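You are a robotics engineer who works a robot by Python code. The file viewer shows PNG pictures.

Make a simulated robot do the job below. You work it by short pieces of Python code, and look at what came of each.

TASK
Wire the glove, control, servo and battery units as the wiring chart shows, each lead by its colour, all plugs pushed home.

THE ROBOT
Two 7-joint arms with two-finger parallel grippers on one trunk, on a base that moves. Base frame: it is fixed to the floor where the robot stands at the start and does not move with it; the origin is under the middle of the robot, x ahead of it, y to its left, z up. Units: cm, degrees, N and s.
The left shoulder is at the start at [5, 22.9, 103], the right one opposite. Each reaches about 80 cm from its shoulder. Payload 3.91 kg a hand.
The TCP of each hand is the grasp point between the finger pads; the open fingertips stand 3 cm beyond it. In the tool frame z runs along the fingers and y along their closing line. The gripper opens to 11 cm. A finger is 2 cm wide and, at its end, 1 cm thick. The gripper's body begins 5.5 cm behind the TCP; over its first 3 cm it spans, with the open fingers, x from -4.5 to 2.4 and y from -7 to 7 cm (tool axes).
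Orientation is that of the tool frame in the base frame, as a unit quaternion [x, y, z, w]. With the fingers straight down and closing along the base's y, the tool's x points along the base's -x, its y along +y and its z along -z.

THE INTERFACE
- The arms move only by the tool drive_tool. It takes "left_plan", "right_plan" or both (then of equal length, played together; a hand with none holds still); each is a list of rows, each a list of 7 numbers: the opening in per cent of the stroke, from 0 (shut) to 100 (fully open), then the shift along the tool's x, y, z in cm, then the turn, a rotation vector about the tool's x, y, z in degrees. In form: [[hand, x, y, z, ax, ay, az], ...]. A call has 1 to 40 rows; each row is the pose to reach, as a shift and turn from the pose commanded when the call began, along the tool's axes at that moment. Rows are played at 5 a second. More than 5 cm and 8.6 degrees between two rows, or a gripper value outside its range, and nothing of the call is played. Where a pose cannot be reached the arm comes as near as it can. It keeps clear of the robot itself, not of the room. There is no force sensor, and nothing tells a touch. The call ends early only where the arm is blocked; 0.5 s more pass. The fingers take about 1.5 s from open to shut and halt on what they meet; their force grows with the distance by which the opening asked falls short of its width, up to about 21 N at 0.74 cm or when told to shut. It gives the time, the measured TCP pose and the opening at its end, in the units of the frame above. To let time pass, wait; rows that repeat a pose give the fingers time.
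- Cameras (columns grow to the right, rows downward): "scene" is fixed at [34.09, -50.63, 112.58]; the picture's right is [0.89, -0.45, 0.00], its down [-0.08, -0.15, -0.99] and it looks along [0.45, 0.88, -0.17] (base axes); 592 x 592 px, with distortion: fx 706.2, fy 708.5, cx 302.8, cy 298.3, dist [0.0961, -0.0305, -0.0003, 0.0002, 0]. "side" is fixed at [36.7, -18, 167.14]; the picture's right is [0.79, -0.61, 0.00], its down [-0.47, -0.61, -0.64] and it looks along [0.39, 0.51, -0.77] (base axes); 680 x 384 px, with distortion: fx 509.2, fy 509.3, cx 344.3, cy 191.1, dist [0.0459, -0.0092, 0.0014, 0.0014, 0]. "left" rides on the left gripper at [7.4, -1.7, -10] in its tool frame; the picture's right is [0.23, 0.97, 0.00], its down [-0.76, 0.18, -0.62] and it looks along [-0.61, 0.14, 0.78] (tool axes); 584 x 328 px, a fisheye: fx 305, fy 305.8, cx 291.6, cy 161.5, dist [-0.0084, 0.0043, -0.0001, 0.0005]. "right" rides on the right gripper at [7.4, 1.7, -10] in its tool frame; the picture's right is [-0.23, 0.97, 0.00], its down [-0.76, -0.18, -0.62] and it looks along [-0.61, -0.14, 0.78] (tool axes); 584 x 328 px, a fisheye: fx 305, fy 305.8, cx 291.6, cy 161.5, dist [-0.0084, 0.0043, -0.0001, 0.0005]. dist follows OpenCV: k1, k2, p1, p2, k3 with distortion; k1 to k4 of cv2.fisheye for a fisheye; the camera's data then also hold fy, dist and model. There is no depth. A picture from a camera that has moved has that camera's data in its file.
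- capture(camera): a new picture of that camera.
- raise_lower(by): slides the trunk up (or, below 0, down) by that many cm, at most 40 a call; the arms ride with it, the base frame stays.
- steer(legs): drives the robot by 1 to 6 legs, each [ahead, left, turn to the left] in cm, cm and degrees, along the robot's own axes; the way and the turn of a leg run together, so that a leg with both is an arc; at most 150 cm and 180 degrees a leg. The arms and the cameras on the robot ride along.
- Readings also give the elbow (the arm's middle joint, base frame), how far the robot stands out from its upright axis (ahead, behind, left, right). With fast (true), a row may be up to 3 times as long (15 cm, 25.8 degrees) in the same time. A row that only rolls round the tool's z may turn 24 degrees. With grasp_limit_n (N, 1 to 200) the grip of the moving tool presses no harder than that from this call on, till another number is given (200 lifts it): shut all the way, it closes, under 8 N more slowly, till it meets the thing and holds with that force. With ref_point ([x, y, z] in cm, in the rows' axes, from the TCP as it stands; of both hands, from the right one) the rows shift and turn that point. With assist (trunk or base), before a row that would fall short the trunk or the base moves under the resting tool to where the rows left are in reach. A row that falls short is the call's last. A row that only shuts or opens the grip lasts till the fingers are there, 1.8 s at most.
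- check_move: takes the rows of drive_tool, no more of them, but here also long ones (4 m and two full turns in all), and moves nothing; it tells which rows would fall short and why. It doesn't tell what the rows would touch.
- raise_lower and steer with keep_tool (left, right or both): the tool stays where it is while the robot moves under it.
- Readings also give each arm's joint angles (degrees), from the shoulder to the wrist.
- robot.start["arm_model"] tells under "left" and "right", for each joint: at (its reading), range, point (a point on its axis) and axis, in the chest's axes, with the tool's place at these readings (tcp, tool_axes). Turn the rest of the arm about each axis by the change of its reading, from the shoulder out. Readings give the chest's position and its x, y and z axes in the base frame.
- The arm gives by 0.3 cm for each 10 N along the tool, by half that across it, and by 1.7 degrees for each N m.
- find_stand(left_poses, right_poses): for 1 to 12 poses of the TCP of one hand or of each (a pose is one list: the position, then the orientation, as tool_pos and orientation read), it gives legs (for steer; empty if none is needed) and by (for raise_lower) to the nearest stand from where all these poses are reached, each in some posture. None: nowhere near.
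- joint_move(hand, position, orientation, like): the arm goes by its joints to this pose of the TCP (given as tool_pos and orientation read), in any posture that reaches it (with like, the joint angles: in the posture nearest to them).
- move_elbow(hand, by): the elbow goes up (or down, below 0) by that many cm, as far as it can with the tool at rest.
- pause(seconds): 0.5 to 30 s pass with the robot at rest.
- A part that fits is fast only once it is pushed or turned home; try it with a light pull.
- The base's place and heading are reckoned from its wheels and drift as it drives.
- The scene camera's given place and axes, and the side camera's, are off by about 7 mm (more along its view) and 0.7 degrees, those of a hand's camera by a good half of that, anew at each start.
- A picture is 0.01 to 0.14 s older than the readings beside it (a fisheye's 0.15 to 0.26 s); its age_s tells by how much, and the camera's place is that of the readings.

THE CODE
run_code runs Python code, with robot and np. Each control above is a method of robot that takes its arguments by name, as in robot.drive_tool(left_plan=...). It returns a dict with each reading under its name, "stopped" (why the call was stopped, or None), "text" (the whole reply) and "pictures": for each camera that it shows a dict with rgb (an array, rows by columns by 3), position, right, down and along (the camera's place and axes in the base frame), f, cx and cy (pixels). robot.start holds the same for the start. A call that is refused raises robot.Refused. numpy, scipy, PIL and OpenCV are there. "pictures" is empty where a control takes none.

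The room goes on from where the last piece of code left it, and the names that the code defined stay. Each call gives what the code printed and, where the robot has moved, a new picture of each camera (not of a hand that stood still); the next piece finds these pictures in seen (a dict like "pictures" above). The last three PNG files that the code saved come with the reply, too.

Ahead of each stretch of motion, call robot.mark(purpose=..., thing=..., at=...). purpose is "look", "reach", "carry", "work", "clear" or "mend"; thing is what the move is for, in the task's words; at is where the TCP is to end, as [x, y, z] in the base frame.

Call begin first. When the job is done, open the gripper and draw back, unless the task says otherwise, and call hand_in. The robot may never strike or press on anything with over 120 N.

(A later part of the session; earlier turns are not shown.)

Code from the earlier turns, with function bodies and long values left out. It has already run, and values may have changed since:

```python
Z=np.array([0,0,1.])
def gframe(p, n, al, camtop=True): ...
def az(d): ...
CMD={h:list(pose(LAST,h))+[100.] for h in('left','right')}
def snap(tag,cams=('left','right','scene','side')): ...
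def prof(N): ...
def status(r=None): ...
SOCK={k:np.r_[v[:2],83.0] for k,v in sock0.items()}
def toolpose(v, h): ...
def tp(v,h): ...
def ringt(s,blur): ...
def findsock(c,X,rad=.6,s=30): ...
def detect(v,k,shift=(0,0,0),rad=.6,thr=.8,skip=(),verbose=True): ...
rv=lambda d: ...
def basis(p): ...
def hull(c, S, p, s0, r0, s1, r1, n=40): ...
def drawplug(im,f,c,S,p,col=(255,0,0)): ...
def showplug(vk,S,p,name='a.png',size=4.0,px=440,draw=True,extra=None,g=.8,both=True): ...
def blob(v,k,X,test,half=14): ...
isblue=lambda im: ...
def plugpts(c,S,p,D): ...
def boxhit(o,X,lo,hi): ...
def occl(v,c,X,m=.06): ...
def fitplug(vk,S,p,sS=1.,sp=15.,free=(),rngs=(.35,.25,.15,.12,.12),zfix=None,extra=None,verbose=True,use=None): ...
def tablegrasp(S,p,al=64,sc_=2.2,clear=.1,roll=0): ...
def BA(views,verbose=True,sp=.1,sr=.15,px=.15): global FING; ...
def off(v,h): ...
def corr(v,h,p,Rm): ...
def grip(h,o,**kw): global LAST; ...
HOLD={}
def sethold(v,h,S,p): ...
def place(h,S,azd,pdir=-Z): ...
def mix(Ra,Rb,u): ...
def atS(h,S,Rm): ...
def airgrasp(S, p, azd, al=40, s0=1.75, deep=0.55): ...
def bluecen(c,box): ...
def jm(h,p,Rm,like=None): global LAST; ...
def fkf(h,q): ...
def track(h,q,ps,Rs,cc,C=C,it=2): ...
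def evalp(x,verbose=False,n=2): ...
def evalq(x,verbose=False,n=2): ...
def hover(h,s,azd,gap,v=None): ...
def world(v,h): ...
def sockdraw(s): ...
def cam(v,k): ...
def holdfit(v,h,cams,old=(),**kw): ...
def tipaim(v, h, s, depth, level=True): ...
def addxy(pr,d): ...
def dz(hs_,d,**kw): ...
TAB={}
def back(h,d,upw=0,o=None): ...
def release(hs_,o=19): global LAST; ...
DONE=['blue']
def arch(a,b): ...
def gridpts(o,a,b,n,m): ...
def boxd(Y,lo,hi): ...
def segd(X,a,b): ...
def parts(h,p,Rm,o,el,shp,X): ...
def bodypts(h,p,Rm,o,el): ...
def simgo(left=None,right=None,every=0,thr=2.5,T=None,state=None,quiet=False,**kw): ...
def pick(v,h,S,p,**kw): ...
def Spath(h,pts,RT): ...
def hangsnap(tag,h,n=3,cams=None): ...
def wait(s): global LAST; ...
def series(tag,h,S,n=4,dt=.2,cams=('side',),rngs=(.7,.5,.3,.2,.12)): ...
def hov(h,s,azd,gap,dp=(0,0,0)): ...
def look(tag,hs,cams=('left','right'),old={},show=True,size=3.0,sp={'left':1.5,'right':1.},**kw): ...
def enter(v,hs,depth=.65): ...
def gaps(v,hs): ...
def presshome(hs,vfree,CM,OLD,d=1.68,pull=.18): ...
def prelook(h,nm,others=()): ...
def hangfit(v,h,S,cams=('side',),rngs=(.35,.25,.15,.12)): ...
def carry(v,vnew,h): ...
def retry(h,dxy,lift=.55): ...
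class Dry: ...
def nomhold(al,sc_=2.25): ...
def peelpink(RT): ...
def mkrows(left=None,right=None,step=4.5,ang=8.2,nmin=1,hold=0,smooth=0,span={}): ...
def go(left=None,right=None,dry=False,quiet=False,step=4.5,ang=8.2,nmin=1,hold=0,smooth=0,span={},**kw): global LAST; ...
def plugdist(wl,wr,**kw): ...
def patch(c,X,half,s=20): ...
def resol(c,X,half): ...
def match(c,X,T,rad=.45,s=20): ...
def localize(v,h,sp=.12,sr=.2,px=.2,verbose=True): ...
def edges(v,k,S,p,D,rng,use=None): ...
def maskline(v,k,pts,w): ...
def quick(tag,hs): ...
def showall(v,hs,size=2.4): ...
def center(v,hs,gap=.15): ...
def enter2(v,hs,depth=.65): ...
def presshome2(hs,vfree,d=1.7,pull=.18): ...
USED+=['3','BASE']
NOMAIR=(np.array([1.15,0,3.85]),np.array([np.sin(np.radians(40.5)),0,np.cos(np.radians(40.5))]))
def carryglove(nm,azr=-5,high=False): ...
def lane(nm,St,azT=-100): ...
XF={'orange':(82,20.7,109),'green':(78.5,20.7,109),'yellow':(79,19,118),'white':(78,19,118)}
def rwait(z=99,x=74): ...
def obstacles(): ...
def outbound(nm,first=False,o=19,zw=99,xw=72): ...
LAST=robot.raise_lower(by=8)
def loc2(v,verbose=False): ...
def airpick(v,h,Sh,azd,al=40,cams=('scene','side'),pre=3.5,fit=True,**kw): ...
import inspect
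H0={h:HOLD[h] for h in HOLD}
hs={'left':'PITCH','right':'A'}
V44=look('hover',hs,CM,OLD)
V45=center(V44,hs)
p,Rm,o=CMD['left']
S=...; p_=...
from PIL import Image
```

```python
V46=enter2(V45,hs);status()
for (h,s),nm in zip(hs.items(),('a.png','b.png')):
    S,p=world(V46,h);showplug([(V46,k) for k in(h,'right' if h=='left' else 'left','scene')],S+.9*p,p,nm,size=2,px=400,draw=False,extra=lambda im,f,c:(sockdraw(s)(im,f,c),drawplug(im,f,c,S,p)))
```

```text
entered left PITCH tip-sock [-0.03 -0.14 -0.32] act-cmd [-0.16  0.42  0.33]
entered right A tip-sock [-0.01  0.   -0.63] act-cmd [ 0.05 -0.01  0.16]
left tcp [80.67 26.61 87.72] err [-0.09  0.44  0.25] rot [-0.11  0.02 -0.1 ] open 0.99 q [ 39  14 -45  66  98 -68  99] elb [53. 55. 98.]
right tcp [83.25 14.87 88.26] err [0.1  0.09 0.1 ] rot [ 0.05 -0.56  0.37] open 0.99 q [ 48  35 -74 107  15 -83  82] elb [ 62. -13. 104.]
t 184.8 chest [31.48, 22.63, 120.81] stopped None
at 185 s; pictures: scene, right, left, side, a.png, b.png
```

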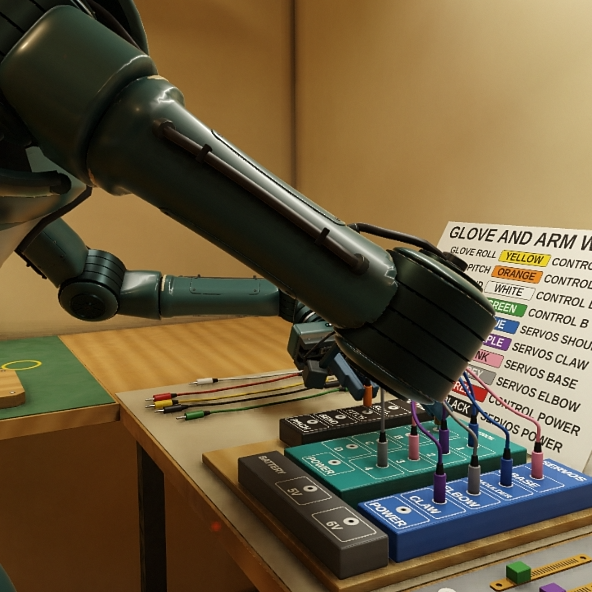

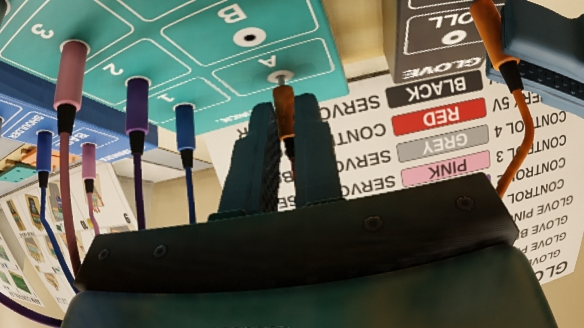

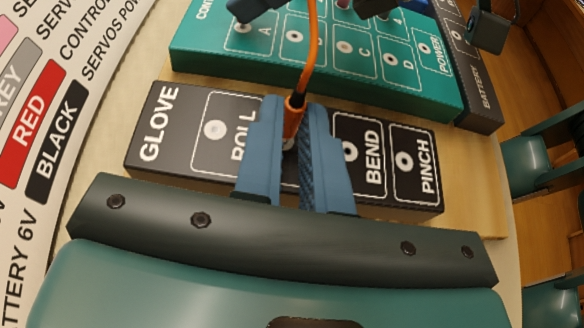

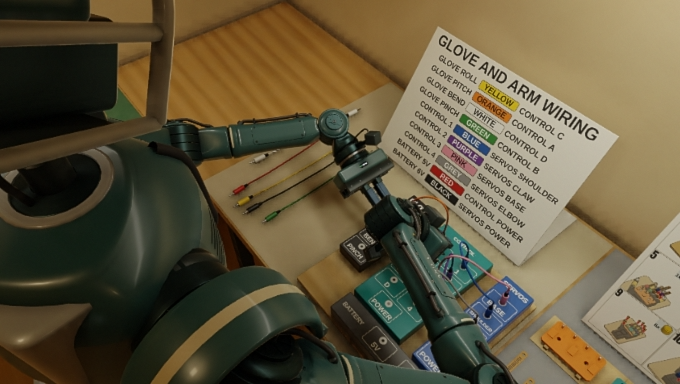

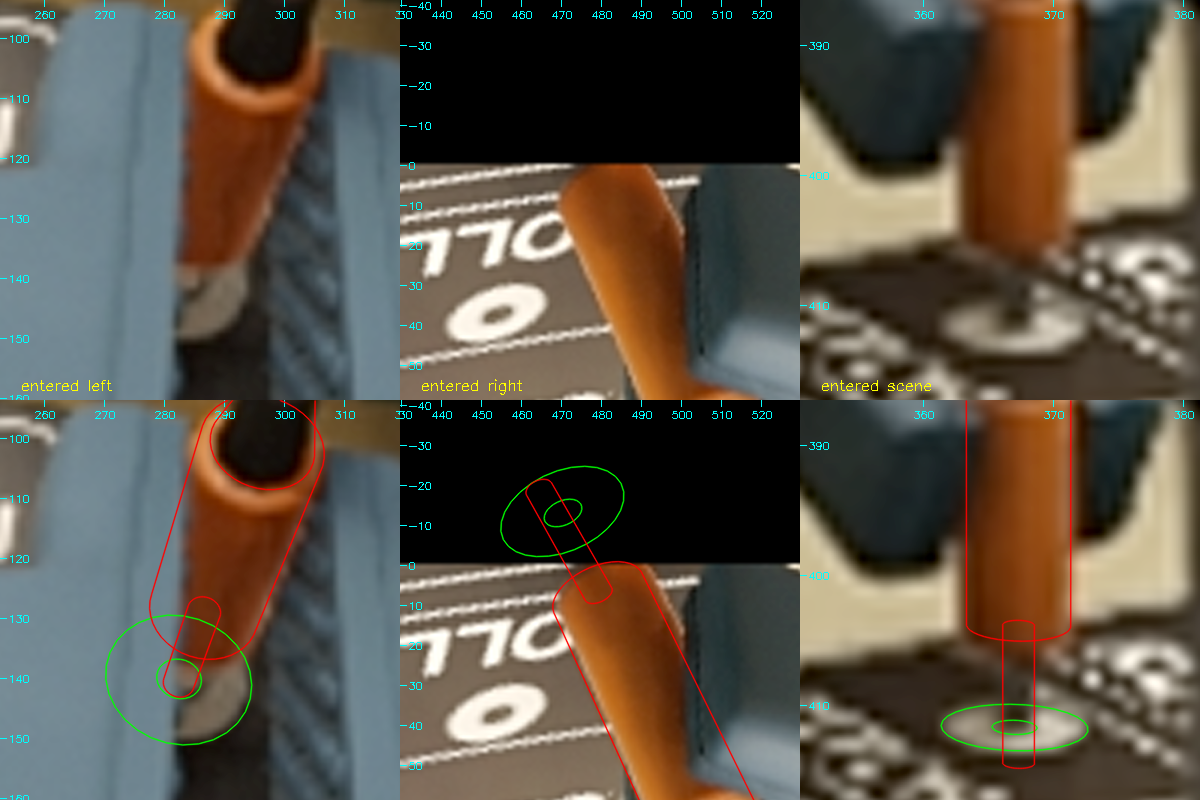

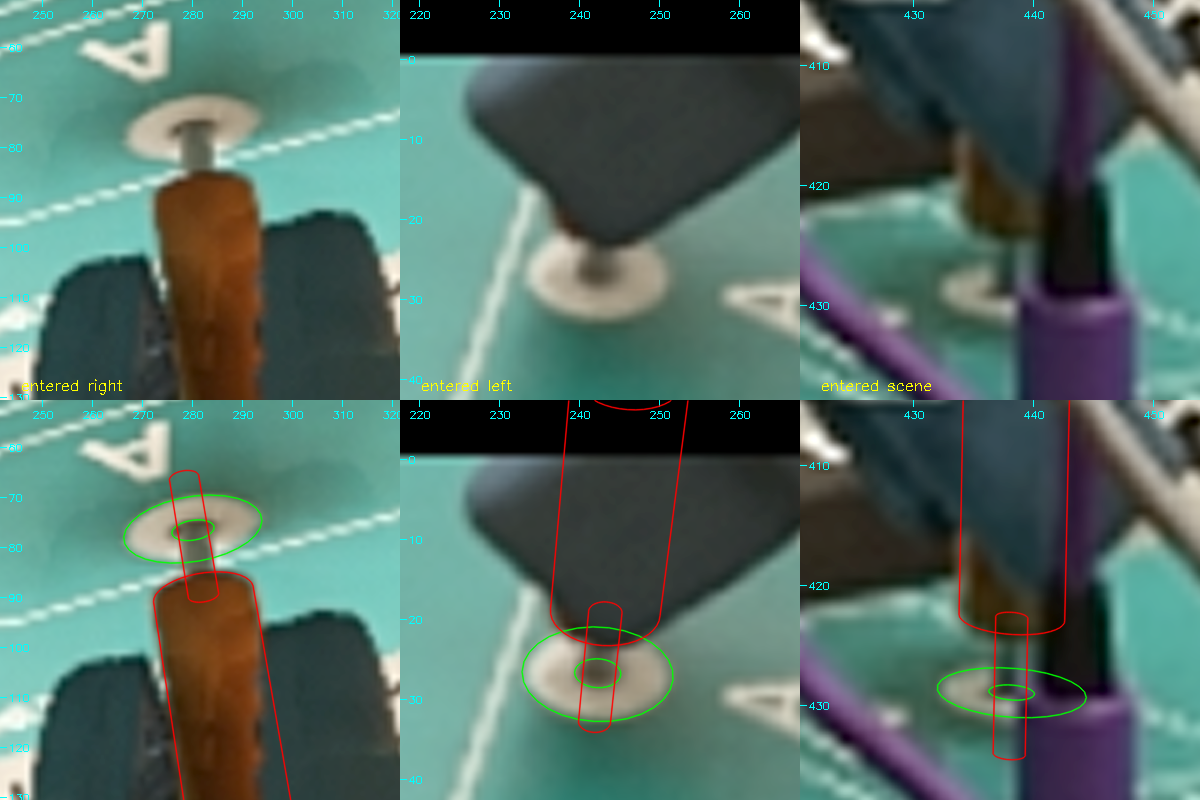

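```python
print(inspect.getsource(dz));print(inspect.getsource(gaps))
def presshome3(hs,vfree,vent,d=1.7,pull=.18,k=.7):
    w={}
    for h,s in hs.items():
        S,p=world(vent,h);e=S+1.4*p-SOCK[s];w[h]=[(CMD[h][0]+np.r_[-k*e[:2]*.7,-.4],None,None),(CMD[h][0]+np.r_[-k*e[:2],-d],None,None)]
    go(**w,step=.43,nmin=4,hold=1,quiet=True)
    v=quick('home',hs);g=gaps(v,hs)
    lag={h:off(v,h)[0][2]-off(vfree,h)[0][2] for h in hs};print('gaps',g,'lag',lag)
    if max(g.values())>.07: showall(v,hs,2);print('NOT HOME');return v
    dz(hs,{h:lag[h]+pull for h in hs},step=.4,nmin=3,quiet=True)
    v=quick('pull',hs);showall(v,hs,2);print('after pull',gaps(v,hs),'lag',{h:off(v,h)[0][2]-off(vfree,h)[0][2] for h in hs});return v
def showall(v,hs,size=2.4,third='scene'):
    for (h,s),nm in zip(hs.items(),('a.png','b.png')):
        S,p=world(v,h);showplug([(v,k) for k in(h,'right' if h=='left' else 'left',third)],S+.9*p,p,nm,size=size,px=400,draw=False,extra=lambda im,f,c:(sockdraw(s)(im,f,c),drawplug(im,f,c,S,p)))
V47=presshome3(hs,V45,V46)
```

```text
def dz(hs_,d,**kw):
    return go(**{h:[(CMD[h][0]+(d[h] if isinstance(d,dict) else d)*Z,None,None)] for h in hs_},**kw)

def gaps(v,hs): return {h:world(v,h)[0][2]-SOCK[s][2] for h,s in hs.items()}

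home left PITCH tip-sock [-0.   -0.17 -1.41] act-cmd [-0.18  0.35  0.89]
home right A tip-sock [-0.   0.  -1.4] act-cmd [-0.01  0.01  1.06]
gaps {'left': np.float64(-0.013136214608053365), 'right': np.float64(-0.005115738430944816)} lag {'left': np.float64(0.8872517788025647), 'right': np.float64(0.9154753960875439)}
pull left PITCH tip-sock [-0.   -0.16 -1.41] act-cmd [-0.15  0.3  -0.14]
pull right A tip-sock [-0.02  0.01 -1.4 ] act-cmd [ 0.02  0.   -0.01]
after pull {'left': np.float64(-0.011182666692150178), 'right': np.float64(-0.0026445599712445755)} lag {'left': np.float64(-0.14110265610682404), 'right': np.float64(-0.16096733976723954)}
at 187 s; pictures: scene, right, left, side, a.png, b.png
```

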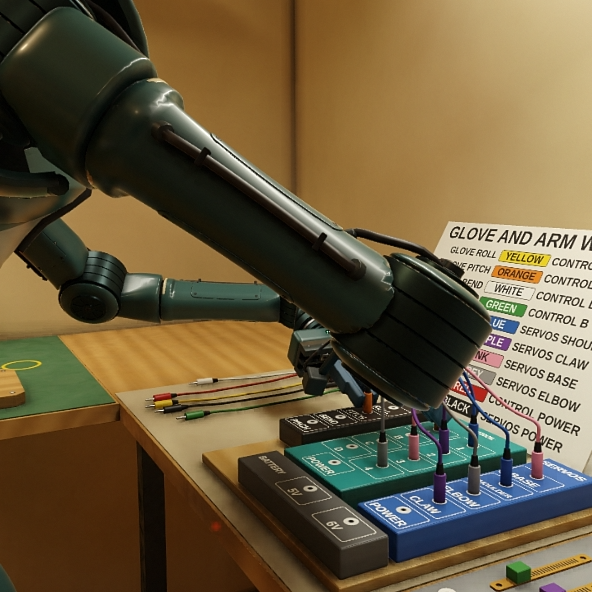

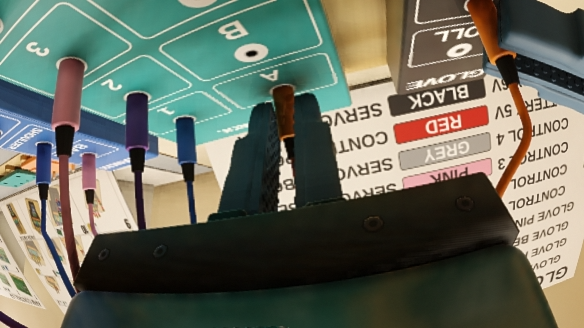

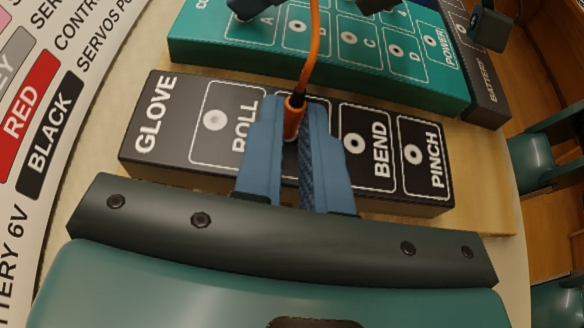

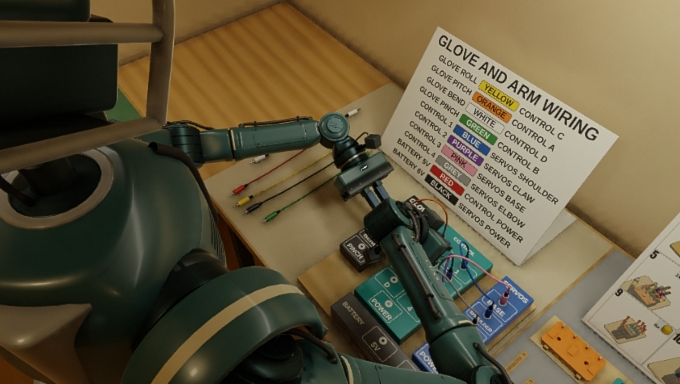

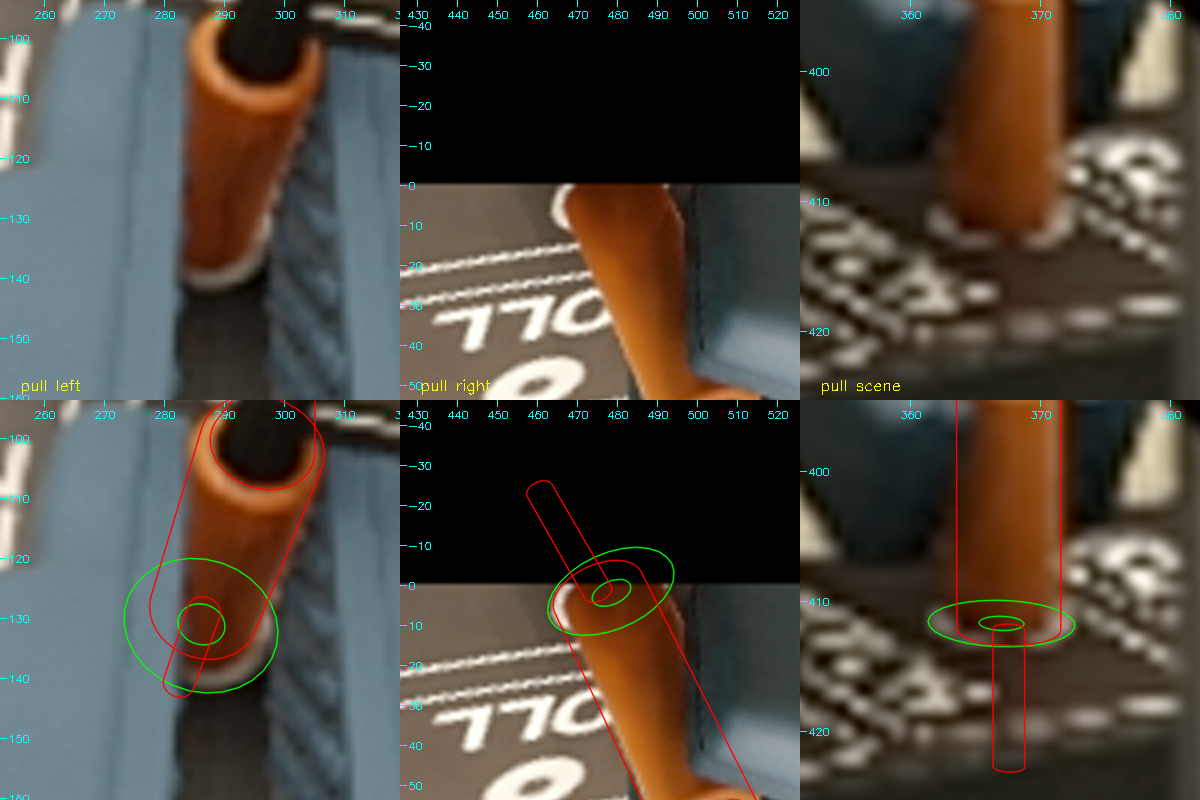

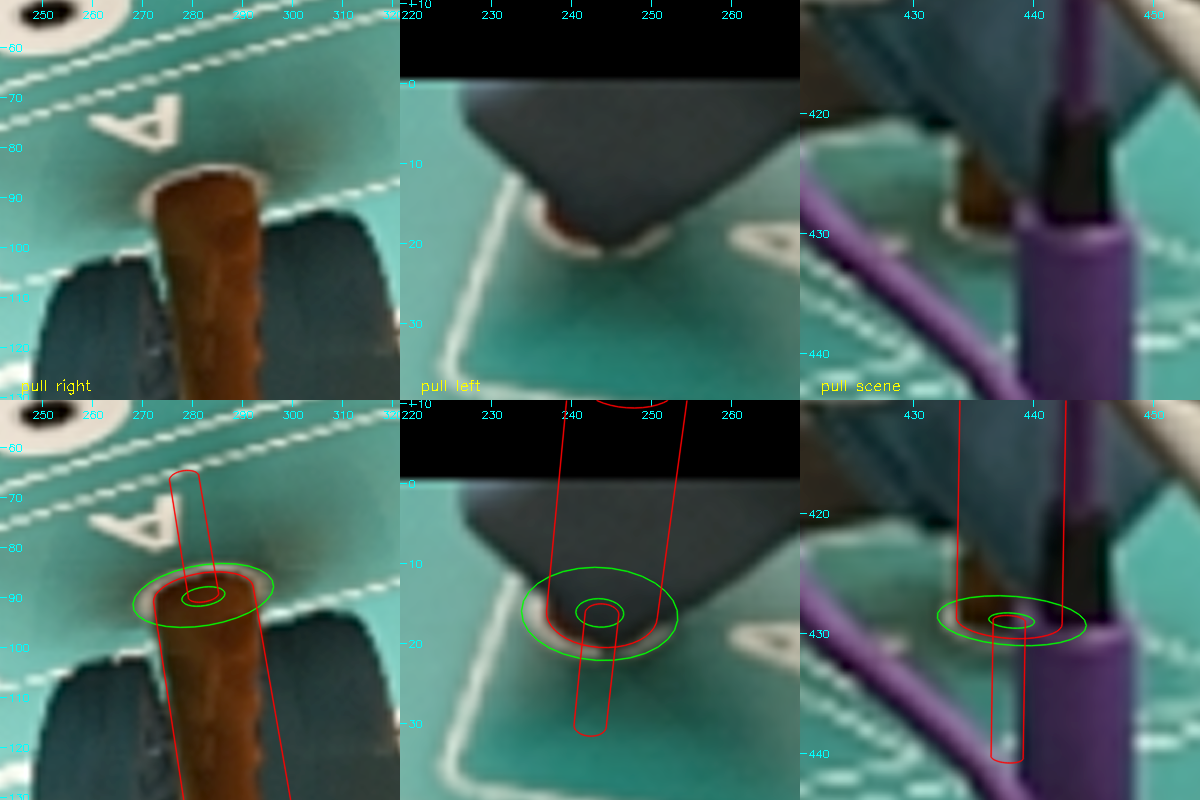

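```python
USED+=['PITCH','A'];DONE.append('orange')
Hk=dict(HOLD)
for cams in (('left','right','scene'),('left','scene'),('left',)):
    HOLD['left']=H0['left'];S,p=holdfit(V47,'left',cams,sp=.7);print(cams,S+1.4*p-SOCK['PITCH'])
for v in (V44,V45,V46,V47):
    localize(v,'left')
t,Rm=tp(V47,'left');print('true hold',Rm.T@(SOCK['PITCH']-t),Rm.T@-Z)
HOLD.update(Hk)
```

```text
S [80.63 23.75 83.98] p [0.006, 0.011, -1.0] sd [0.02 0.02 0.01 0.39 0.35] n [16, 27, 42] med 0.28 {}
left hold S [-1.24  0.01  3.71] p [-0.91  0.    0.42] alpha 65.1
('left', 'right', 'scene') [ 0.   -0.09 -1.37]
S [80.63 23.72 84.01] p [0.003, -0.006, -1.0] sd [0.02 0.03 0.02 0.58 0.39] n [14, 44] med 0.18 {}
left hold S [-1.2   0.01  3.72] p [-0.9   0.01  0.43] alpha 64.2
('left', 'scene') [-0.   -0.14 -1.34]
S [80.64 23.65 83.94] p [0.007, -0.01, -1.0] sd [0.03 0.12 0.16 0.67 0.39] n [15] med 0.15 {}
left hold S [-1.24  0.01  3.82] p [-0.9   0.    0.44] alpha 64.0
('left',) [ 0.01 -0.22 -1.42]
left loc n 6 + 25 d [ 0.03  0.   -0.04 -0.16  0.07 -0.08] med 0.05 act-cmd [-0.03  0.44  0.05] [-0.12  0.32 -0.12]
left loc n 6 + 23 d [ 0.05  0.23  0.07 -0.16  0.05 -0.03] med 0.05 act-cmd [-0.11  0.54  0.  ] [-0.28  0.32 -0.06]
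left loc n 4 + 23 d [-0.01 -0.05  0.15 -0.26 -0.05 -0.11] med 0.05 act-cmd [-0.16  0.42  0.33] [-0.4  -0.02 -0.2 ]
left loc n 7 + 18 d [ 0.01 -0.03 -0.09 -0.32 -0.14 -0.03] med 0.04 act-cmd [-0.15  0.3  -0.14] [-0.53  0.01 -0.27]
true hold [-1.31  0.01  3.63] [-0.9   0.01  0.43]
at 187 s; pictures: none, as the robot has not moved
```

```python
BIASL=np.array([-.06,0,-.11])
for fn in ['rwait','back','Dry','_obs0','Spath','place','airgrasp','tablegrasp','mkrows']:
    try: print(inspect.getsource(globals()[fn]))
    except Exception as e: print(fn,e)
print(XF, obstacles().keys())
```

```text
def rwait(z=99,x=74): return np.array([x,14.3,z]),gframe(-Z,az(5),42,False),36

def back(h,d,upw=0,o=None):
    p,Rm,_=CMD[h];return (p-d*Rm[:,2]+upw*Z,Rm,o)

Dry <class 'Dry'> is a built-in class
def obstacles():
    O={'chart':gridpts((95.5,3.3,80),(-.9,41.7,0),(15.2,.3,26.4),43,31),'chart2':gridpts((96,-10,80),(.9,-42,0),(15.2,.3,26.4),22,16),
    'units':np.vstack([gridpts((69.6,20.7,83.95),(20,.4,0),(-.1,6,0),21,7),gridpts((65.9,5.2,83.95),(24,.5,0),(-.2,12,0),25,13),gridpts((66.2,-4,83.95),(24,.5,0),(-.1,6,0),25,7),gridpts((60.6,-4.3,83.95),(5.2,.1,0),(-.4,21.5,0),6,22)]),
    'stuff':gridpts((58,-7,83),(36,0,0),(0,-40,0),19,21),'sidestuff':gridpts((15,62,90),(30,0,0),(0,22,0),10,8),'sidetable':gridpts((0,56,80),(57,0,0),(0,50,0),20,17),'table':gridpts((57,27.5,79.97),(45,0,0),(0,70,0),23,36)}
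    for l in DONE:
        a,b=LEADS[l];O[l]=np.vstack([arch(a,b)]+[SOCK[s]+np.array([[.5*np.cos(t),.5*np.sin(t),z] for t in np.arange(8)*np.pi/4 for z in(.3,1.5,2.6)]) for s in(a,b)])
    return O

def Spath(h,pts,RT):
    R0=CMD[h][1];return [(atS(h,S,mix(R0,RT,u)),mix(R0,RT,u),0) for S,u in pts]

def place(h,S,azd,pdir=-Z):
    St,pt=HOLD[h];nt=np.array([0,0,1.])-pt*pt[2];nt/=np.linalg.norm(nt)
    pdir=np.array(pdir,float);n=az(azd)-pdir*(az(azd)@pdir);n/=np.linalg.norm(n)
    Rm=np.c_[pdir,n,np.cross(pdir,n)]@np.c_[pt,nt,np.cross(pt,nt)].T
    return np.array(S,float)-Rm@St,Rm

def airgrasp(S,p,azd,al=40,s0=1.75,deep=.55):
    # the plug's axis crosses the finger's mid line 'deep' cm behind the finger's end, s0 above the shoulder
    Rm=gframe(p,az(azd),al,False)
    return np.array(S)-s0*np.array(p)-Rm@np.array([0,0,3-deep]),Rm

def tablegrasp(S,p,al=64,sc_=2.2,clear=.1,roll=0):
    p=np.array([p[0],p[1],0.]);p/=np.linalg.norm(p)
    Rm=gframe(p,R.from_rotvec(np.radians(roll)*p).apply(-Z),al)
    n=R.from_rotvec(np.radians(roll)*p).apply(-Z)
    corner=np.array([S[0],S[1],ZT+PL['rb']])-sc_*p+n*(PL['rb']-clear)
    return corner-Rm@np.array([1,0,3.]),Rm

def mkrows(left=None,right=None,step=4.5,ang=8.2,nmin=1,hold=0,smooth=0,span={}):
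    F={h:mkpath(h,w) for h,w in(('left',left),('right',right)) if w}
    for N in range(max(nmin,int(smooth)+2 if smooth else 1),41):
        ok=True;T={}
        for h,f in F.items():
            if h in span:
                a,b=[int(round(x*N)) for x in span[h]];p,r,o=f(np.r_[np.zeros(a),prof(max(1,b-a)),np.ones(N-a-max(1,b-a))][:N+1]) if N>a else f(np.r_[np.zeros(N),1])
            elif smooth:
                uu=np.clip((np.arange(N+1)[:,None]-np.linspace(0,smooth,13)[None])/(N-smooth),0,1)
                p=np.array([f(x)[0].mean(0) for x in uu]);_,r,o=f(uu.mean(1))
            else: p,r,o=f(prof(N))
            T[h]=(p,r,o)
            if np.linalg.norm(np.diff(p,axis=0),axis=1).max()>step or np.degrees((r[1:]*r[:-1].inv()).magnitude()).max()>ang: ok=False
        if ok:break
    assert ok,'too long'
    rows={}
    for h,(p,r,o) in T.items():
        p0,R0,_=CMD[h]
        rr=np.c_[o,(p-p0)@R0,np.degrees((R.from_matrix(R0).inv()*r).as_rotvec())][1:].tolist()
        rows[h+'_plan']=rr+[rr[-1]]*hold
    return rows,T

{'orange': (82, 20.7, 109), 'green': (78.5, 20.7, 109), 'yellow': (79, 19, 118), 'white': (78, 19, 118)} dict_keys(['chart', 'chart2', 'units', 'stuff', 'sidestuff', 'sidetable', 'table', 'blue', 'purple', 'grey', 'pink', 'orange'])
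at 187 s; pictures: none, as the robot has not moved
```

```python
def rwait(z=99,x=74,y=14.3,azd=5): return np.array([x,y,z]),gframe(-Z,az(azd),42,False),36
def dryglove(nm,wl,wr,high=False,azT=-100,azr=-5,span=(0,.4),lanew=None,**kw):
    with Dry() as d:
        CMD['left'][2]=19;CMD['right'][2]=19
        print('-- out');d.go(wl,wr,step=4.2,span={'right':span})
        pg,Rg=tablegrasp(*TAB[nm],al=64,sc_=2.25);d.go([(pg,Rg,0)],step=1.5)
        HOLD['left']=nomhold(64)
        print('-- lift');d.go(lanew() if lanew else lane(nm,XF[nm],azT),smooth=4.35,step=4.0)
        Sh=np.array(XF[nm])+np.array([-1.7,-2.7,-18.2]);pa,Ra=airgrasp(Sh,-Z,0)
        print('-- air');d.go(right=[(pa-3.5*az(0)+.3*Z,Ra,36),(pa,Ra,27)],step=2.2);HOLD['right']=NOMAIR;CMD['right'][2]=0
        print('-- carry');a,b=carryglove(nm,azr,high);plugdist(a,b,step=3.2);d.go(a,b,step=3.2)
wl,wr,pg,Rg=outbound('green',zw=99,xw=71)
print(wl,wr)
dryglove('green',wl,wr)
```

```text
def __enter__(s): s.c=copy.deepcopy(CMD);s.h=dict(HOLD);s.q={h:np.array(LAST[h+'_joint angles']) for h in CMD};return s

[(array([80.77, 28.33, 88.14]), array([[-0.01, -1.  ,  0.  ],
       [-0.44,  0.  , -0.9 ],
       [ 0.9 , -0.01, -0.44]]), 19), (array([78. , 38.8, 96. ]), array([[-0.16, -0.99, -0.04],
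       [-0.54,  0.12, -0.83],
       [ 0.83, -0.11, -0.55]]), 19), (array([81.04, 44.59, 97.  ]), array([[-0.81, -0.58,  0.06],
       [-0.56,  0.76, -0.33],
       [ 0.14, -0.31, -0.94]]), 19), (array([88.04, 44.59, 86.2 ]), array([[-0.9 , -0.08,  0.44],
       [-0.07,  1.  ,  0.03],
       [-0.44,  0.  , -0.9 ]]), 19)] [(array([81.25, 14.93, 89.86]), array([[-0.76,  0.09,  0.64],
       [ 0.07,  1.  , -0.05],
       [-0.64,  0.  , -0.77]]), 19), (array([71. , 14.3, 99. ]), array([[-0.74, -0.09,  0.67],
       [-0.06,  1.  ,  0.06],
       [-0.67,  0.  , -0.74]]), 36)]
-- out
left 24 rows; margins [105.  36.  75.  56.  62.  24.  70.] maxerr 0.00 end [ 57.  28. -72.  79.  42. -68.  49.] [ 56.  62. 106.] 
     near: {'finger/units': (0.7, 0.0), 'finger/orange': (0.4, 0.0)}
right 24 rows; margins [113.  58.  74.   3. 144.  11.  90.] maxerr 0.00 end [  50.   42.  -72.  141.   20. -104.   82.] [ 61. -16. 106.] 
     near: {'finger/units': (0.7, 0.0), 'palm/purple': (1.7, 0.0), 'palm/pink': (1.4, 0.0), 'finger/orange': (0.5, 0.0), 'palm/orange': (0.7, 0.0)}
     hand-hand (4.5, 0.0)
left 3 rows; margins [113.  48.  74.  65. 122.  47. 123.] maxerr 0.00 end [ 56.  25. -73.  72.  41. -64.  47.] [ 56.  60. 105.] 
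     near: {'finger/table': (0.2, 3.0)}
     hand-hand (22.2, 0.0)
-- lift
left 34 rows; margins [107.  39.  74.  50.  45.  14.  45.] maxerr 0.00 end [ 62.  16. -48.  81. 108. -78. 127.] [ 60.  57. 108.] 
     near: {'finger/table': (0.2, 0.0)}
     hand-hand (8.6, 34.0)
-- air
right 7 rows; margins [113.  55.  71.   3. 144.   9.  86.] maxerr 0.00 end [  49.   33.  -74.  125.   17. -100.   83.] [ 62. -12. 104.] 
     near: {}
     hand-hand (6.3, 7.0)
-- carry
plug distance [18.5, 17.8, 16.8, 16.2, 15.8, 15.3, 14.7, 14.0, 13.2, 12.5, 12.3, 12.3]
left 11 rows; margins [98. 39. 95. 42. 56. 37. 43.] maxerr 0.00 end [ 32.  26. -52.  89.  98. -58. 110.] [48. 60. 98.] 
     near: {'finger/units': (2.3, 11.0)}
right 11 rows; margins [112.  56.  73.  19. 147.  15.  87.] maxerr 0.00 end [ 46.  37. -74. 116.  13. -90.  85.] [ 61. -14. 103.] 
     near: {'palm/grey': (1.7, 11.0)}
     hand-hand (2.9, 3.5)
at 187 s; pictures: none, as the robot has not moved
```

```python
robot.mark(purpose='clear',thing='orange lead',at=[80.8,28.3,88.1])
release(['left','right'])
wl,wr,pg,Rg=outbound('green',zw=99,xw=71.5)
robot.mark(purpose='reach',thing='green lead',at=[float(x) for x in pg])
go(wl,wr,step=4.2,span={'right':(0,.4)})
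V48,S,p=prelook('left','green')
```

```text
left tcp [88.04 44.89 86.01] err [-0.    0.3  -0.19] rot [ 0.17 -0.15 -0.03] open 2.09 q [ 58  28 -72  79  42 -68  49] elb [ 56.  62. 106.]
right tcp [71.43 14.32 98.94] err [-0.07  0.02 -0.06] rot [-0.13  0.12  0.11] open 4.01 q [  50   42  -71  140   20 -103   81] elb [ 61. -16. 106.]
t 193.7 chest [31.57, 22.58, 121.06] stopped None
left no landmarks
right loc n 2 + 20 d [-0.02 -0.06  0.06  0.04 -0.07  0.08] med 0.05 act-cmd [-0.03 -0.1  -0.06] [-0.08  0.09  0.08]
S [91.69 44.88 80.47] p [0.998, 0.064, -0.002] sd [0.03 0.01 0.02 0.34 0.17] n [52] med 0.2 {}
moved [-0.01  0.09  0.01]
at 194 s; pictures: scene, right, left, side, a.png
```

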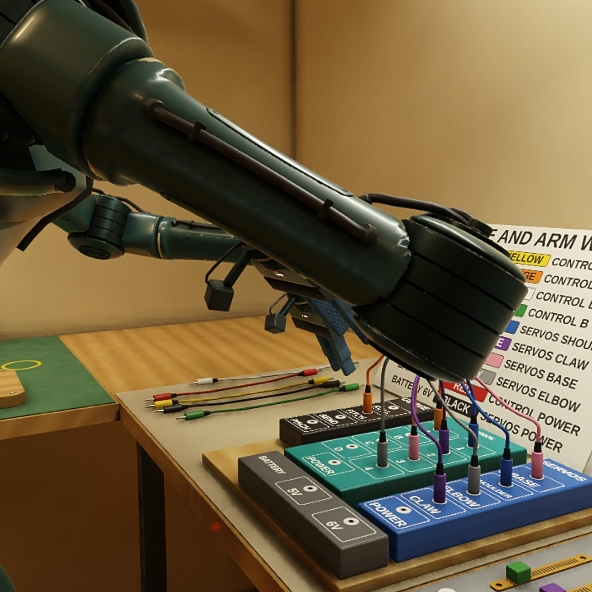

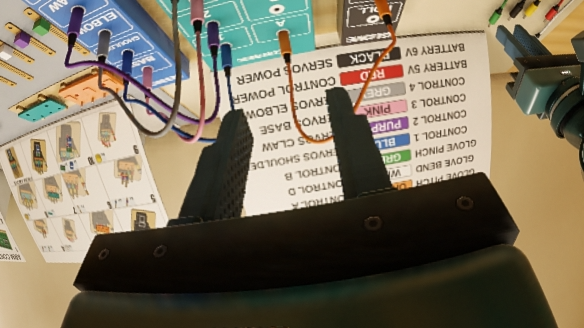

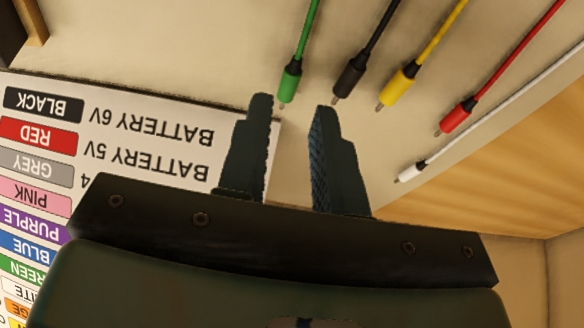

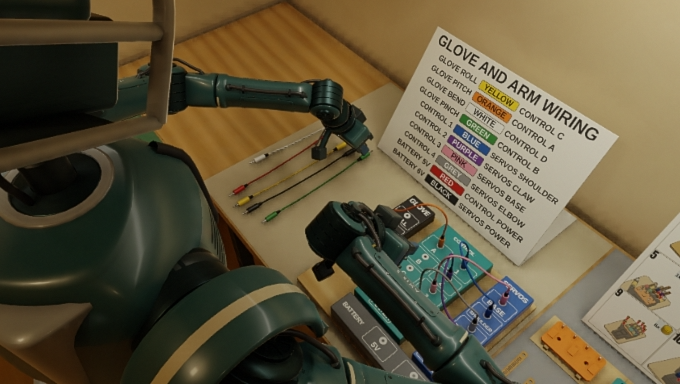

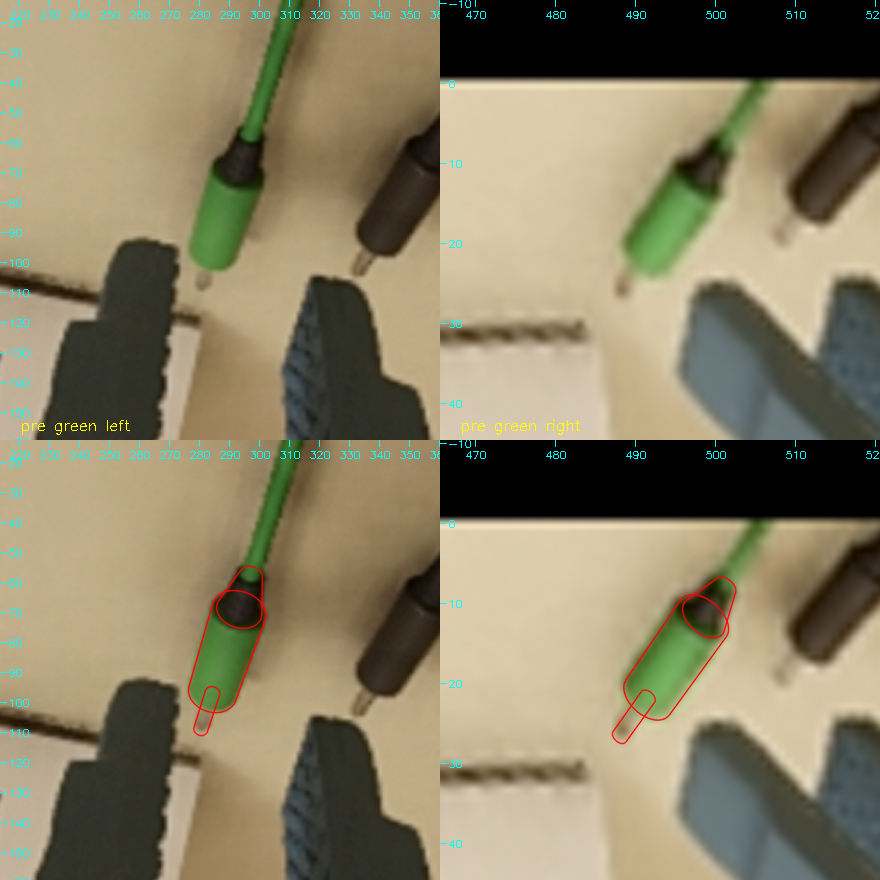

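```python
V49=pick(V48,'left',S,p,al=64,sc_=2.25,clear=.1);status()
S1,p1=world(V49,'left');showplug([(V49,'left')],S1,p1,size=4.5)
```

```text
left no landmarks
open 0.98 hold (array([-1.14,  0.  ,  3.78]), array([-0.9 ,  0.  ,  0.44])) corner z 80.24
left tcp [89.06 44.55 83.36] err [0.07 0.13 0.05] rot [ 0.04 -0.17 -0.08] open 0.98 q [ 56  25 -73  72  42 -63  46] elb [ 56.  60. 105.]
right tcp [71.43 14.32 98.94] err [-0.07  0.02 -0.06] rot [-0.13  0.12  0.11] open 4.01 q [  50   42  -71  140   20 -103   81] elb [ 61. -16. 106.]
t 195.5 chest [31.57, 22.58, 121.06] stopped None
at 196 s; pictures: scene, left, side, a.png
```

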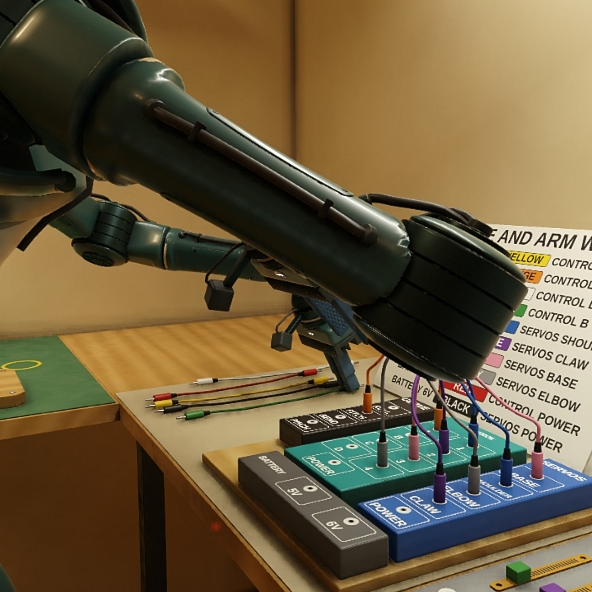

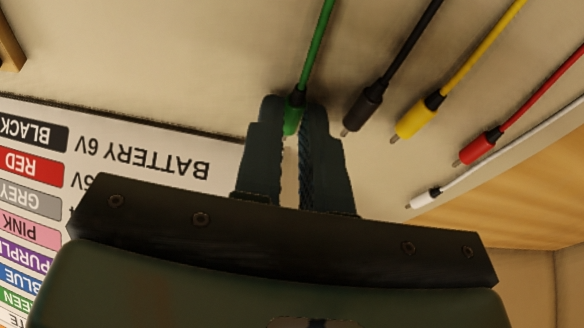

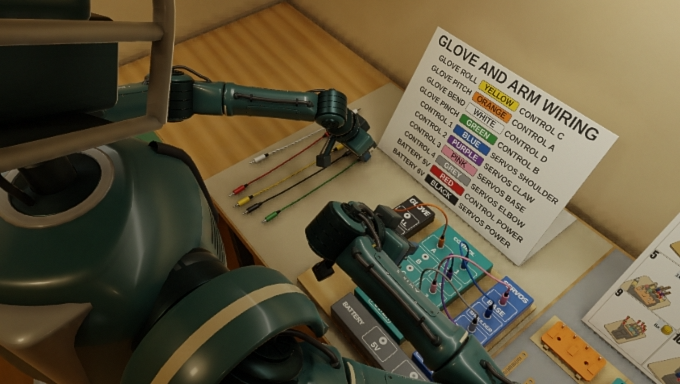

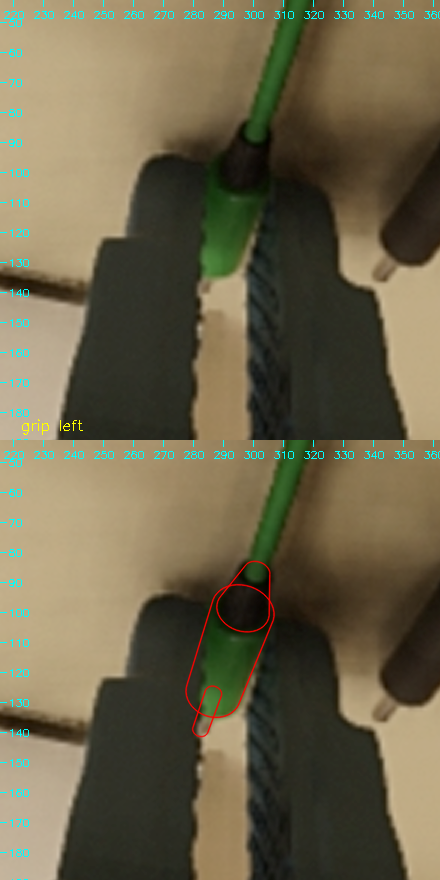

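```python
robot.mark(purpose='mend',thing='green lead: deeper grip',at=[89.0,44.5,83.15])
go([(CMD['left'][0]-.2*Z,None,14)],nmin=3,quiet=True);grip('left',0)
V49=snap('grip',('left',));localize(V49,'left')
t,Rm=tp(V49,'left');St=Rm.T@(np.r_[S[:2],80.48]-t);pt=Rm.T@np.r_[p[:2],0];St[1]=0;pt[1]=0;HOLD['left']=(St,pt/np.linalg.norm(pt))
print('open',LAST['left_opening'],HOLD['left'],'corner z %.2f'%(t+Rm@[1,0,3])[2]);status()
S1,p1=world(V49,'left');showplug([(V49,'left')],S1,p1,size=4.5)
wl=lane('green',XF['green']);simgo(wl,smooth=4.35,step=4.)
```

```text
left no landmarks
open 1.01 (array([-1.34,  0.  ,  3.63]), array([-0.9 ,  0.  ,  0.44])) corner z 80.02
left tcp [88.92 44.43 83.13] err [-0.07  0.01  0.02] rot [ 0.15 -0.17 -0.06] open 1.01 q [ 56  25 -73  72  42 -63  46] elb [ 56.  60. 105.]
right tcp [71.43 14.32 98.94] err [-0.07  0.02 -0.06] rot [-0.13  0.12  0.11] open 4.01 q [  50   42  -71  140   20 -103   81] elb [ 61. -16. 106.]
t 197.1 chest [31.57, 22.58, 121.06] stopped None
left 34 rows; margins [107.  39.  74.  50.  45.  15.  45.] maxerr 0.00 end [ 63.  16. -48.  81. 109. -77. 127.] [ 60.  57. 108.] 
     near: {'finger/table': (0.1, 0.0)}
     hand-hand (8.2, 34.0)
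at 197 s; pictures: scene, side, a.png
```

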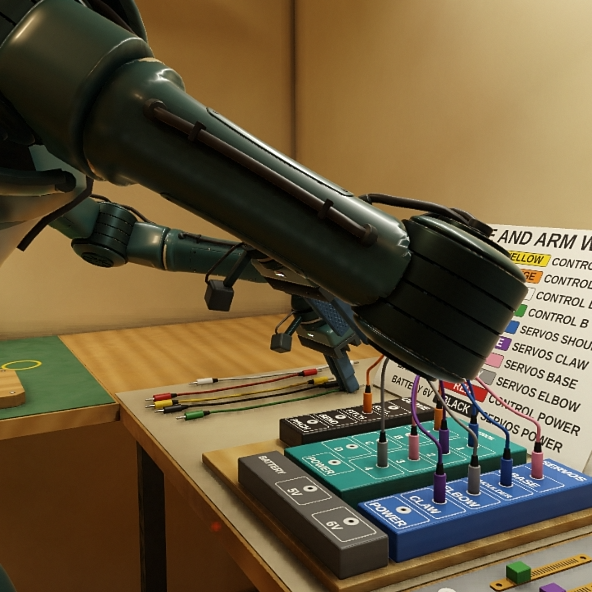

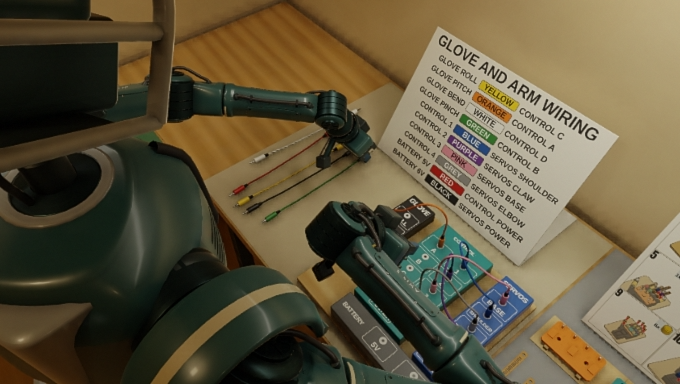

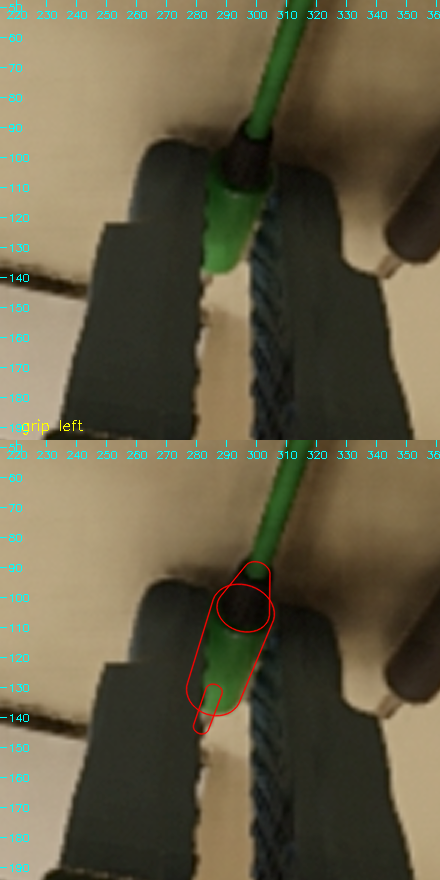

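```python
robot.mark(purpose='carry',thing='green lead',at=[float(x) for x in wl[-1][0]])
go(wl,smooth=4.35,step=4.)
wait(7)
V50=snap('hang');loc2(V50)
Sl,pl=world(V50,'left');Sg=Sl+np.array([-1.7,-2.7,-18.2]);print(Sl,Sg)
showplug([(V50,'right'),(V50,'scene'),(V50,'side')],Sg,-Z,size=7)
```

```text
left tcp [ 79.02  23.52 111.74] err [ 0.06  0.18 -0.06] rot [ 0.   -0.42 -0.16] open 1.01 q [ 64  17 -50  81 110 -77 126] elb [ 60.  57. 109.]
right tcp [71.44 14.33 98.96] err [-0.06  0.03 -0.04] rot [-0.13  0.12  0.11] open 4.01 q [  50   42  -71  141   21 -104   81] elb [ 61. -16. 106.]
t 204.4 chest [31.55, 22.51, 120.85] stopped None
[ 78.5   21.   108.92] [76.8  18.3  90.72]
at 211 s; pictures: scene, left, side, a.png
```

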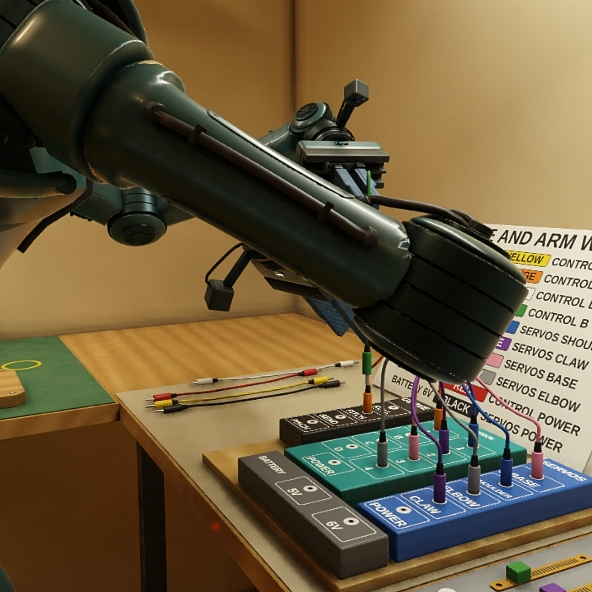

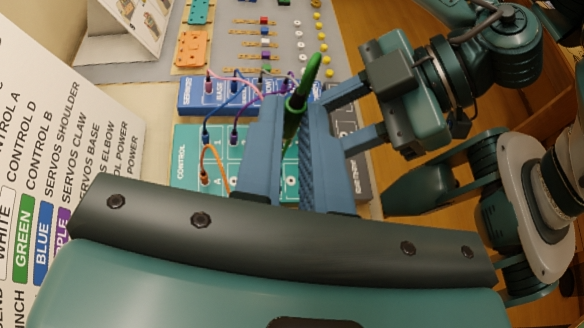

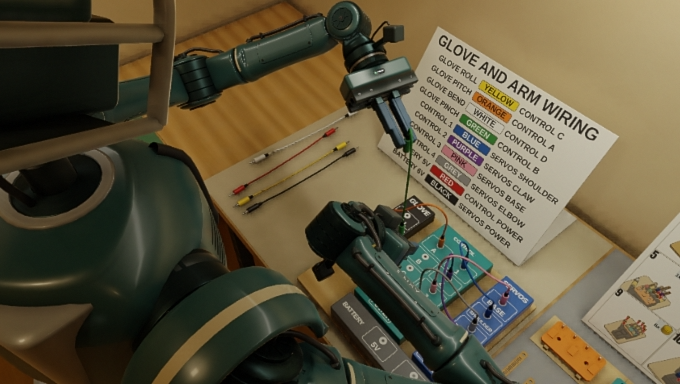

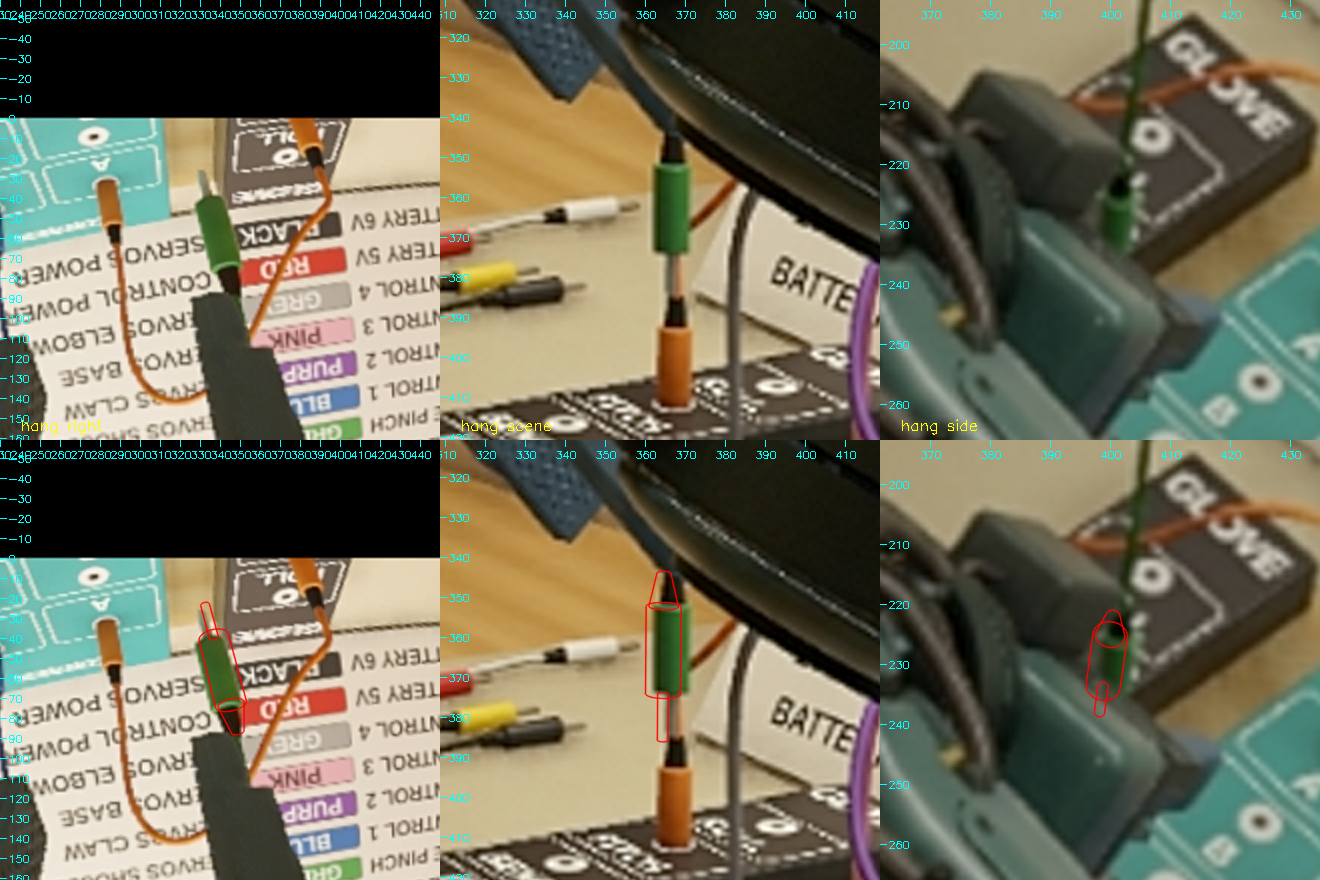

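```python
Sh=hangfit(V50,'right',Sg+[.2,0,.05],cams=('scene',))
V50b=snap('hang');loc2(V50b);Sh2=hangfit(V50b,'right',Sh,cams=('scene',));print(Sh2-Sh)
showplug([(V50b,'right'),(V50b,'scene'),(V50b,'side')],Sh2,-Z,size=4)
# hold of the left plug, seen high in the scene camera
Sl,pl=world(V50b,'left');showplug([(V50b,'left'),(V50b,'scene'),(V50b,'side')],Sl,pl,'b.png',size=4)
```

```text
S [76.95 18.13 90.86] p [-0.026, -0.016, -1.0] sd [0.02 0.01 0.01 0.37 0.54] n [50, 50] med 0.17 {}
S [76.95 18.13 90.86] p [-0.026, -0.016, -1.0] sd [0.02 0.01 0.01 0.37 0.54] n [50, 49] med 0.16 {}
[ 0.  0. -0.]
at 211 s; pictures: a.png, b.png
```

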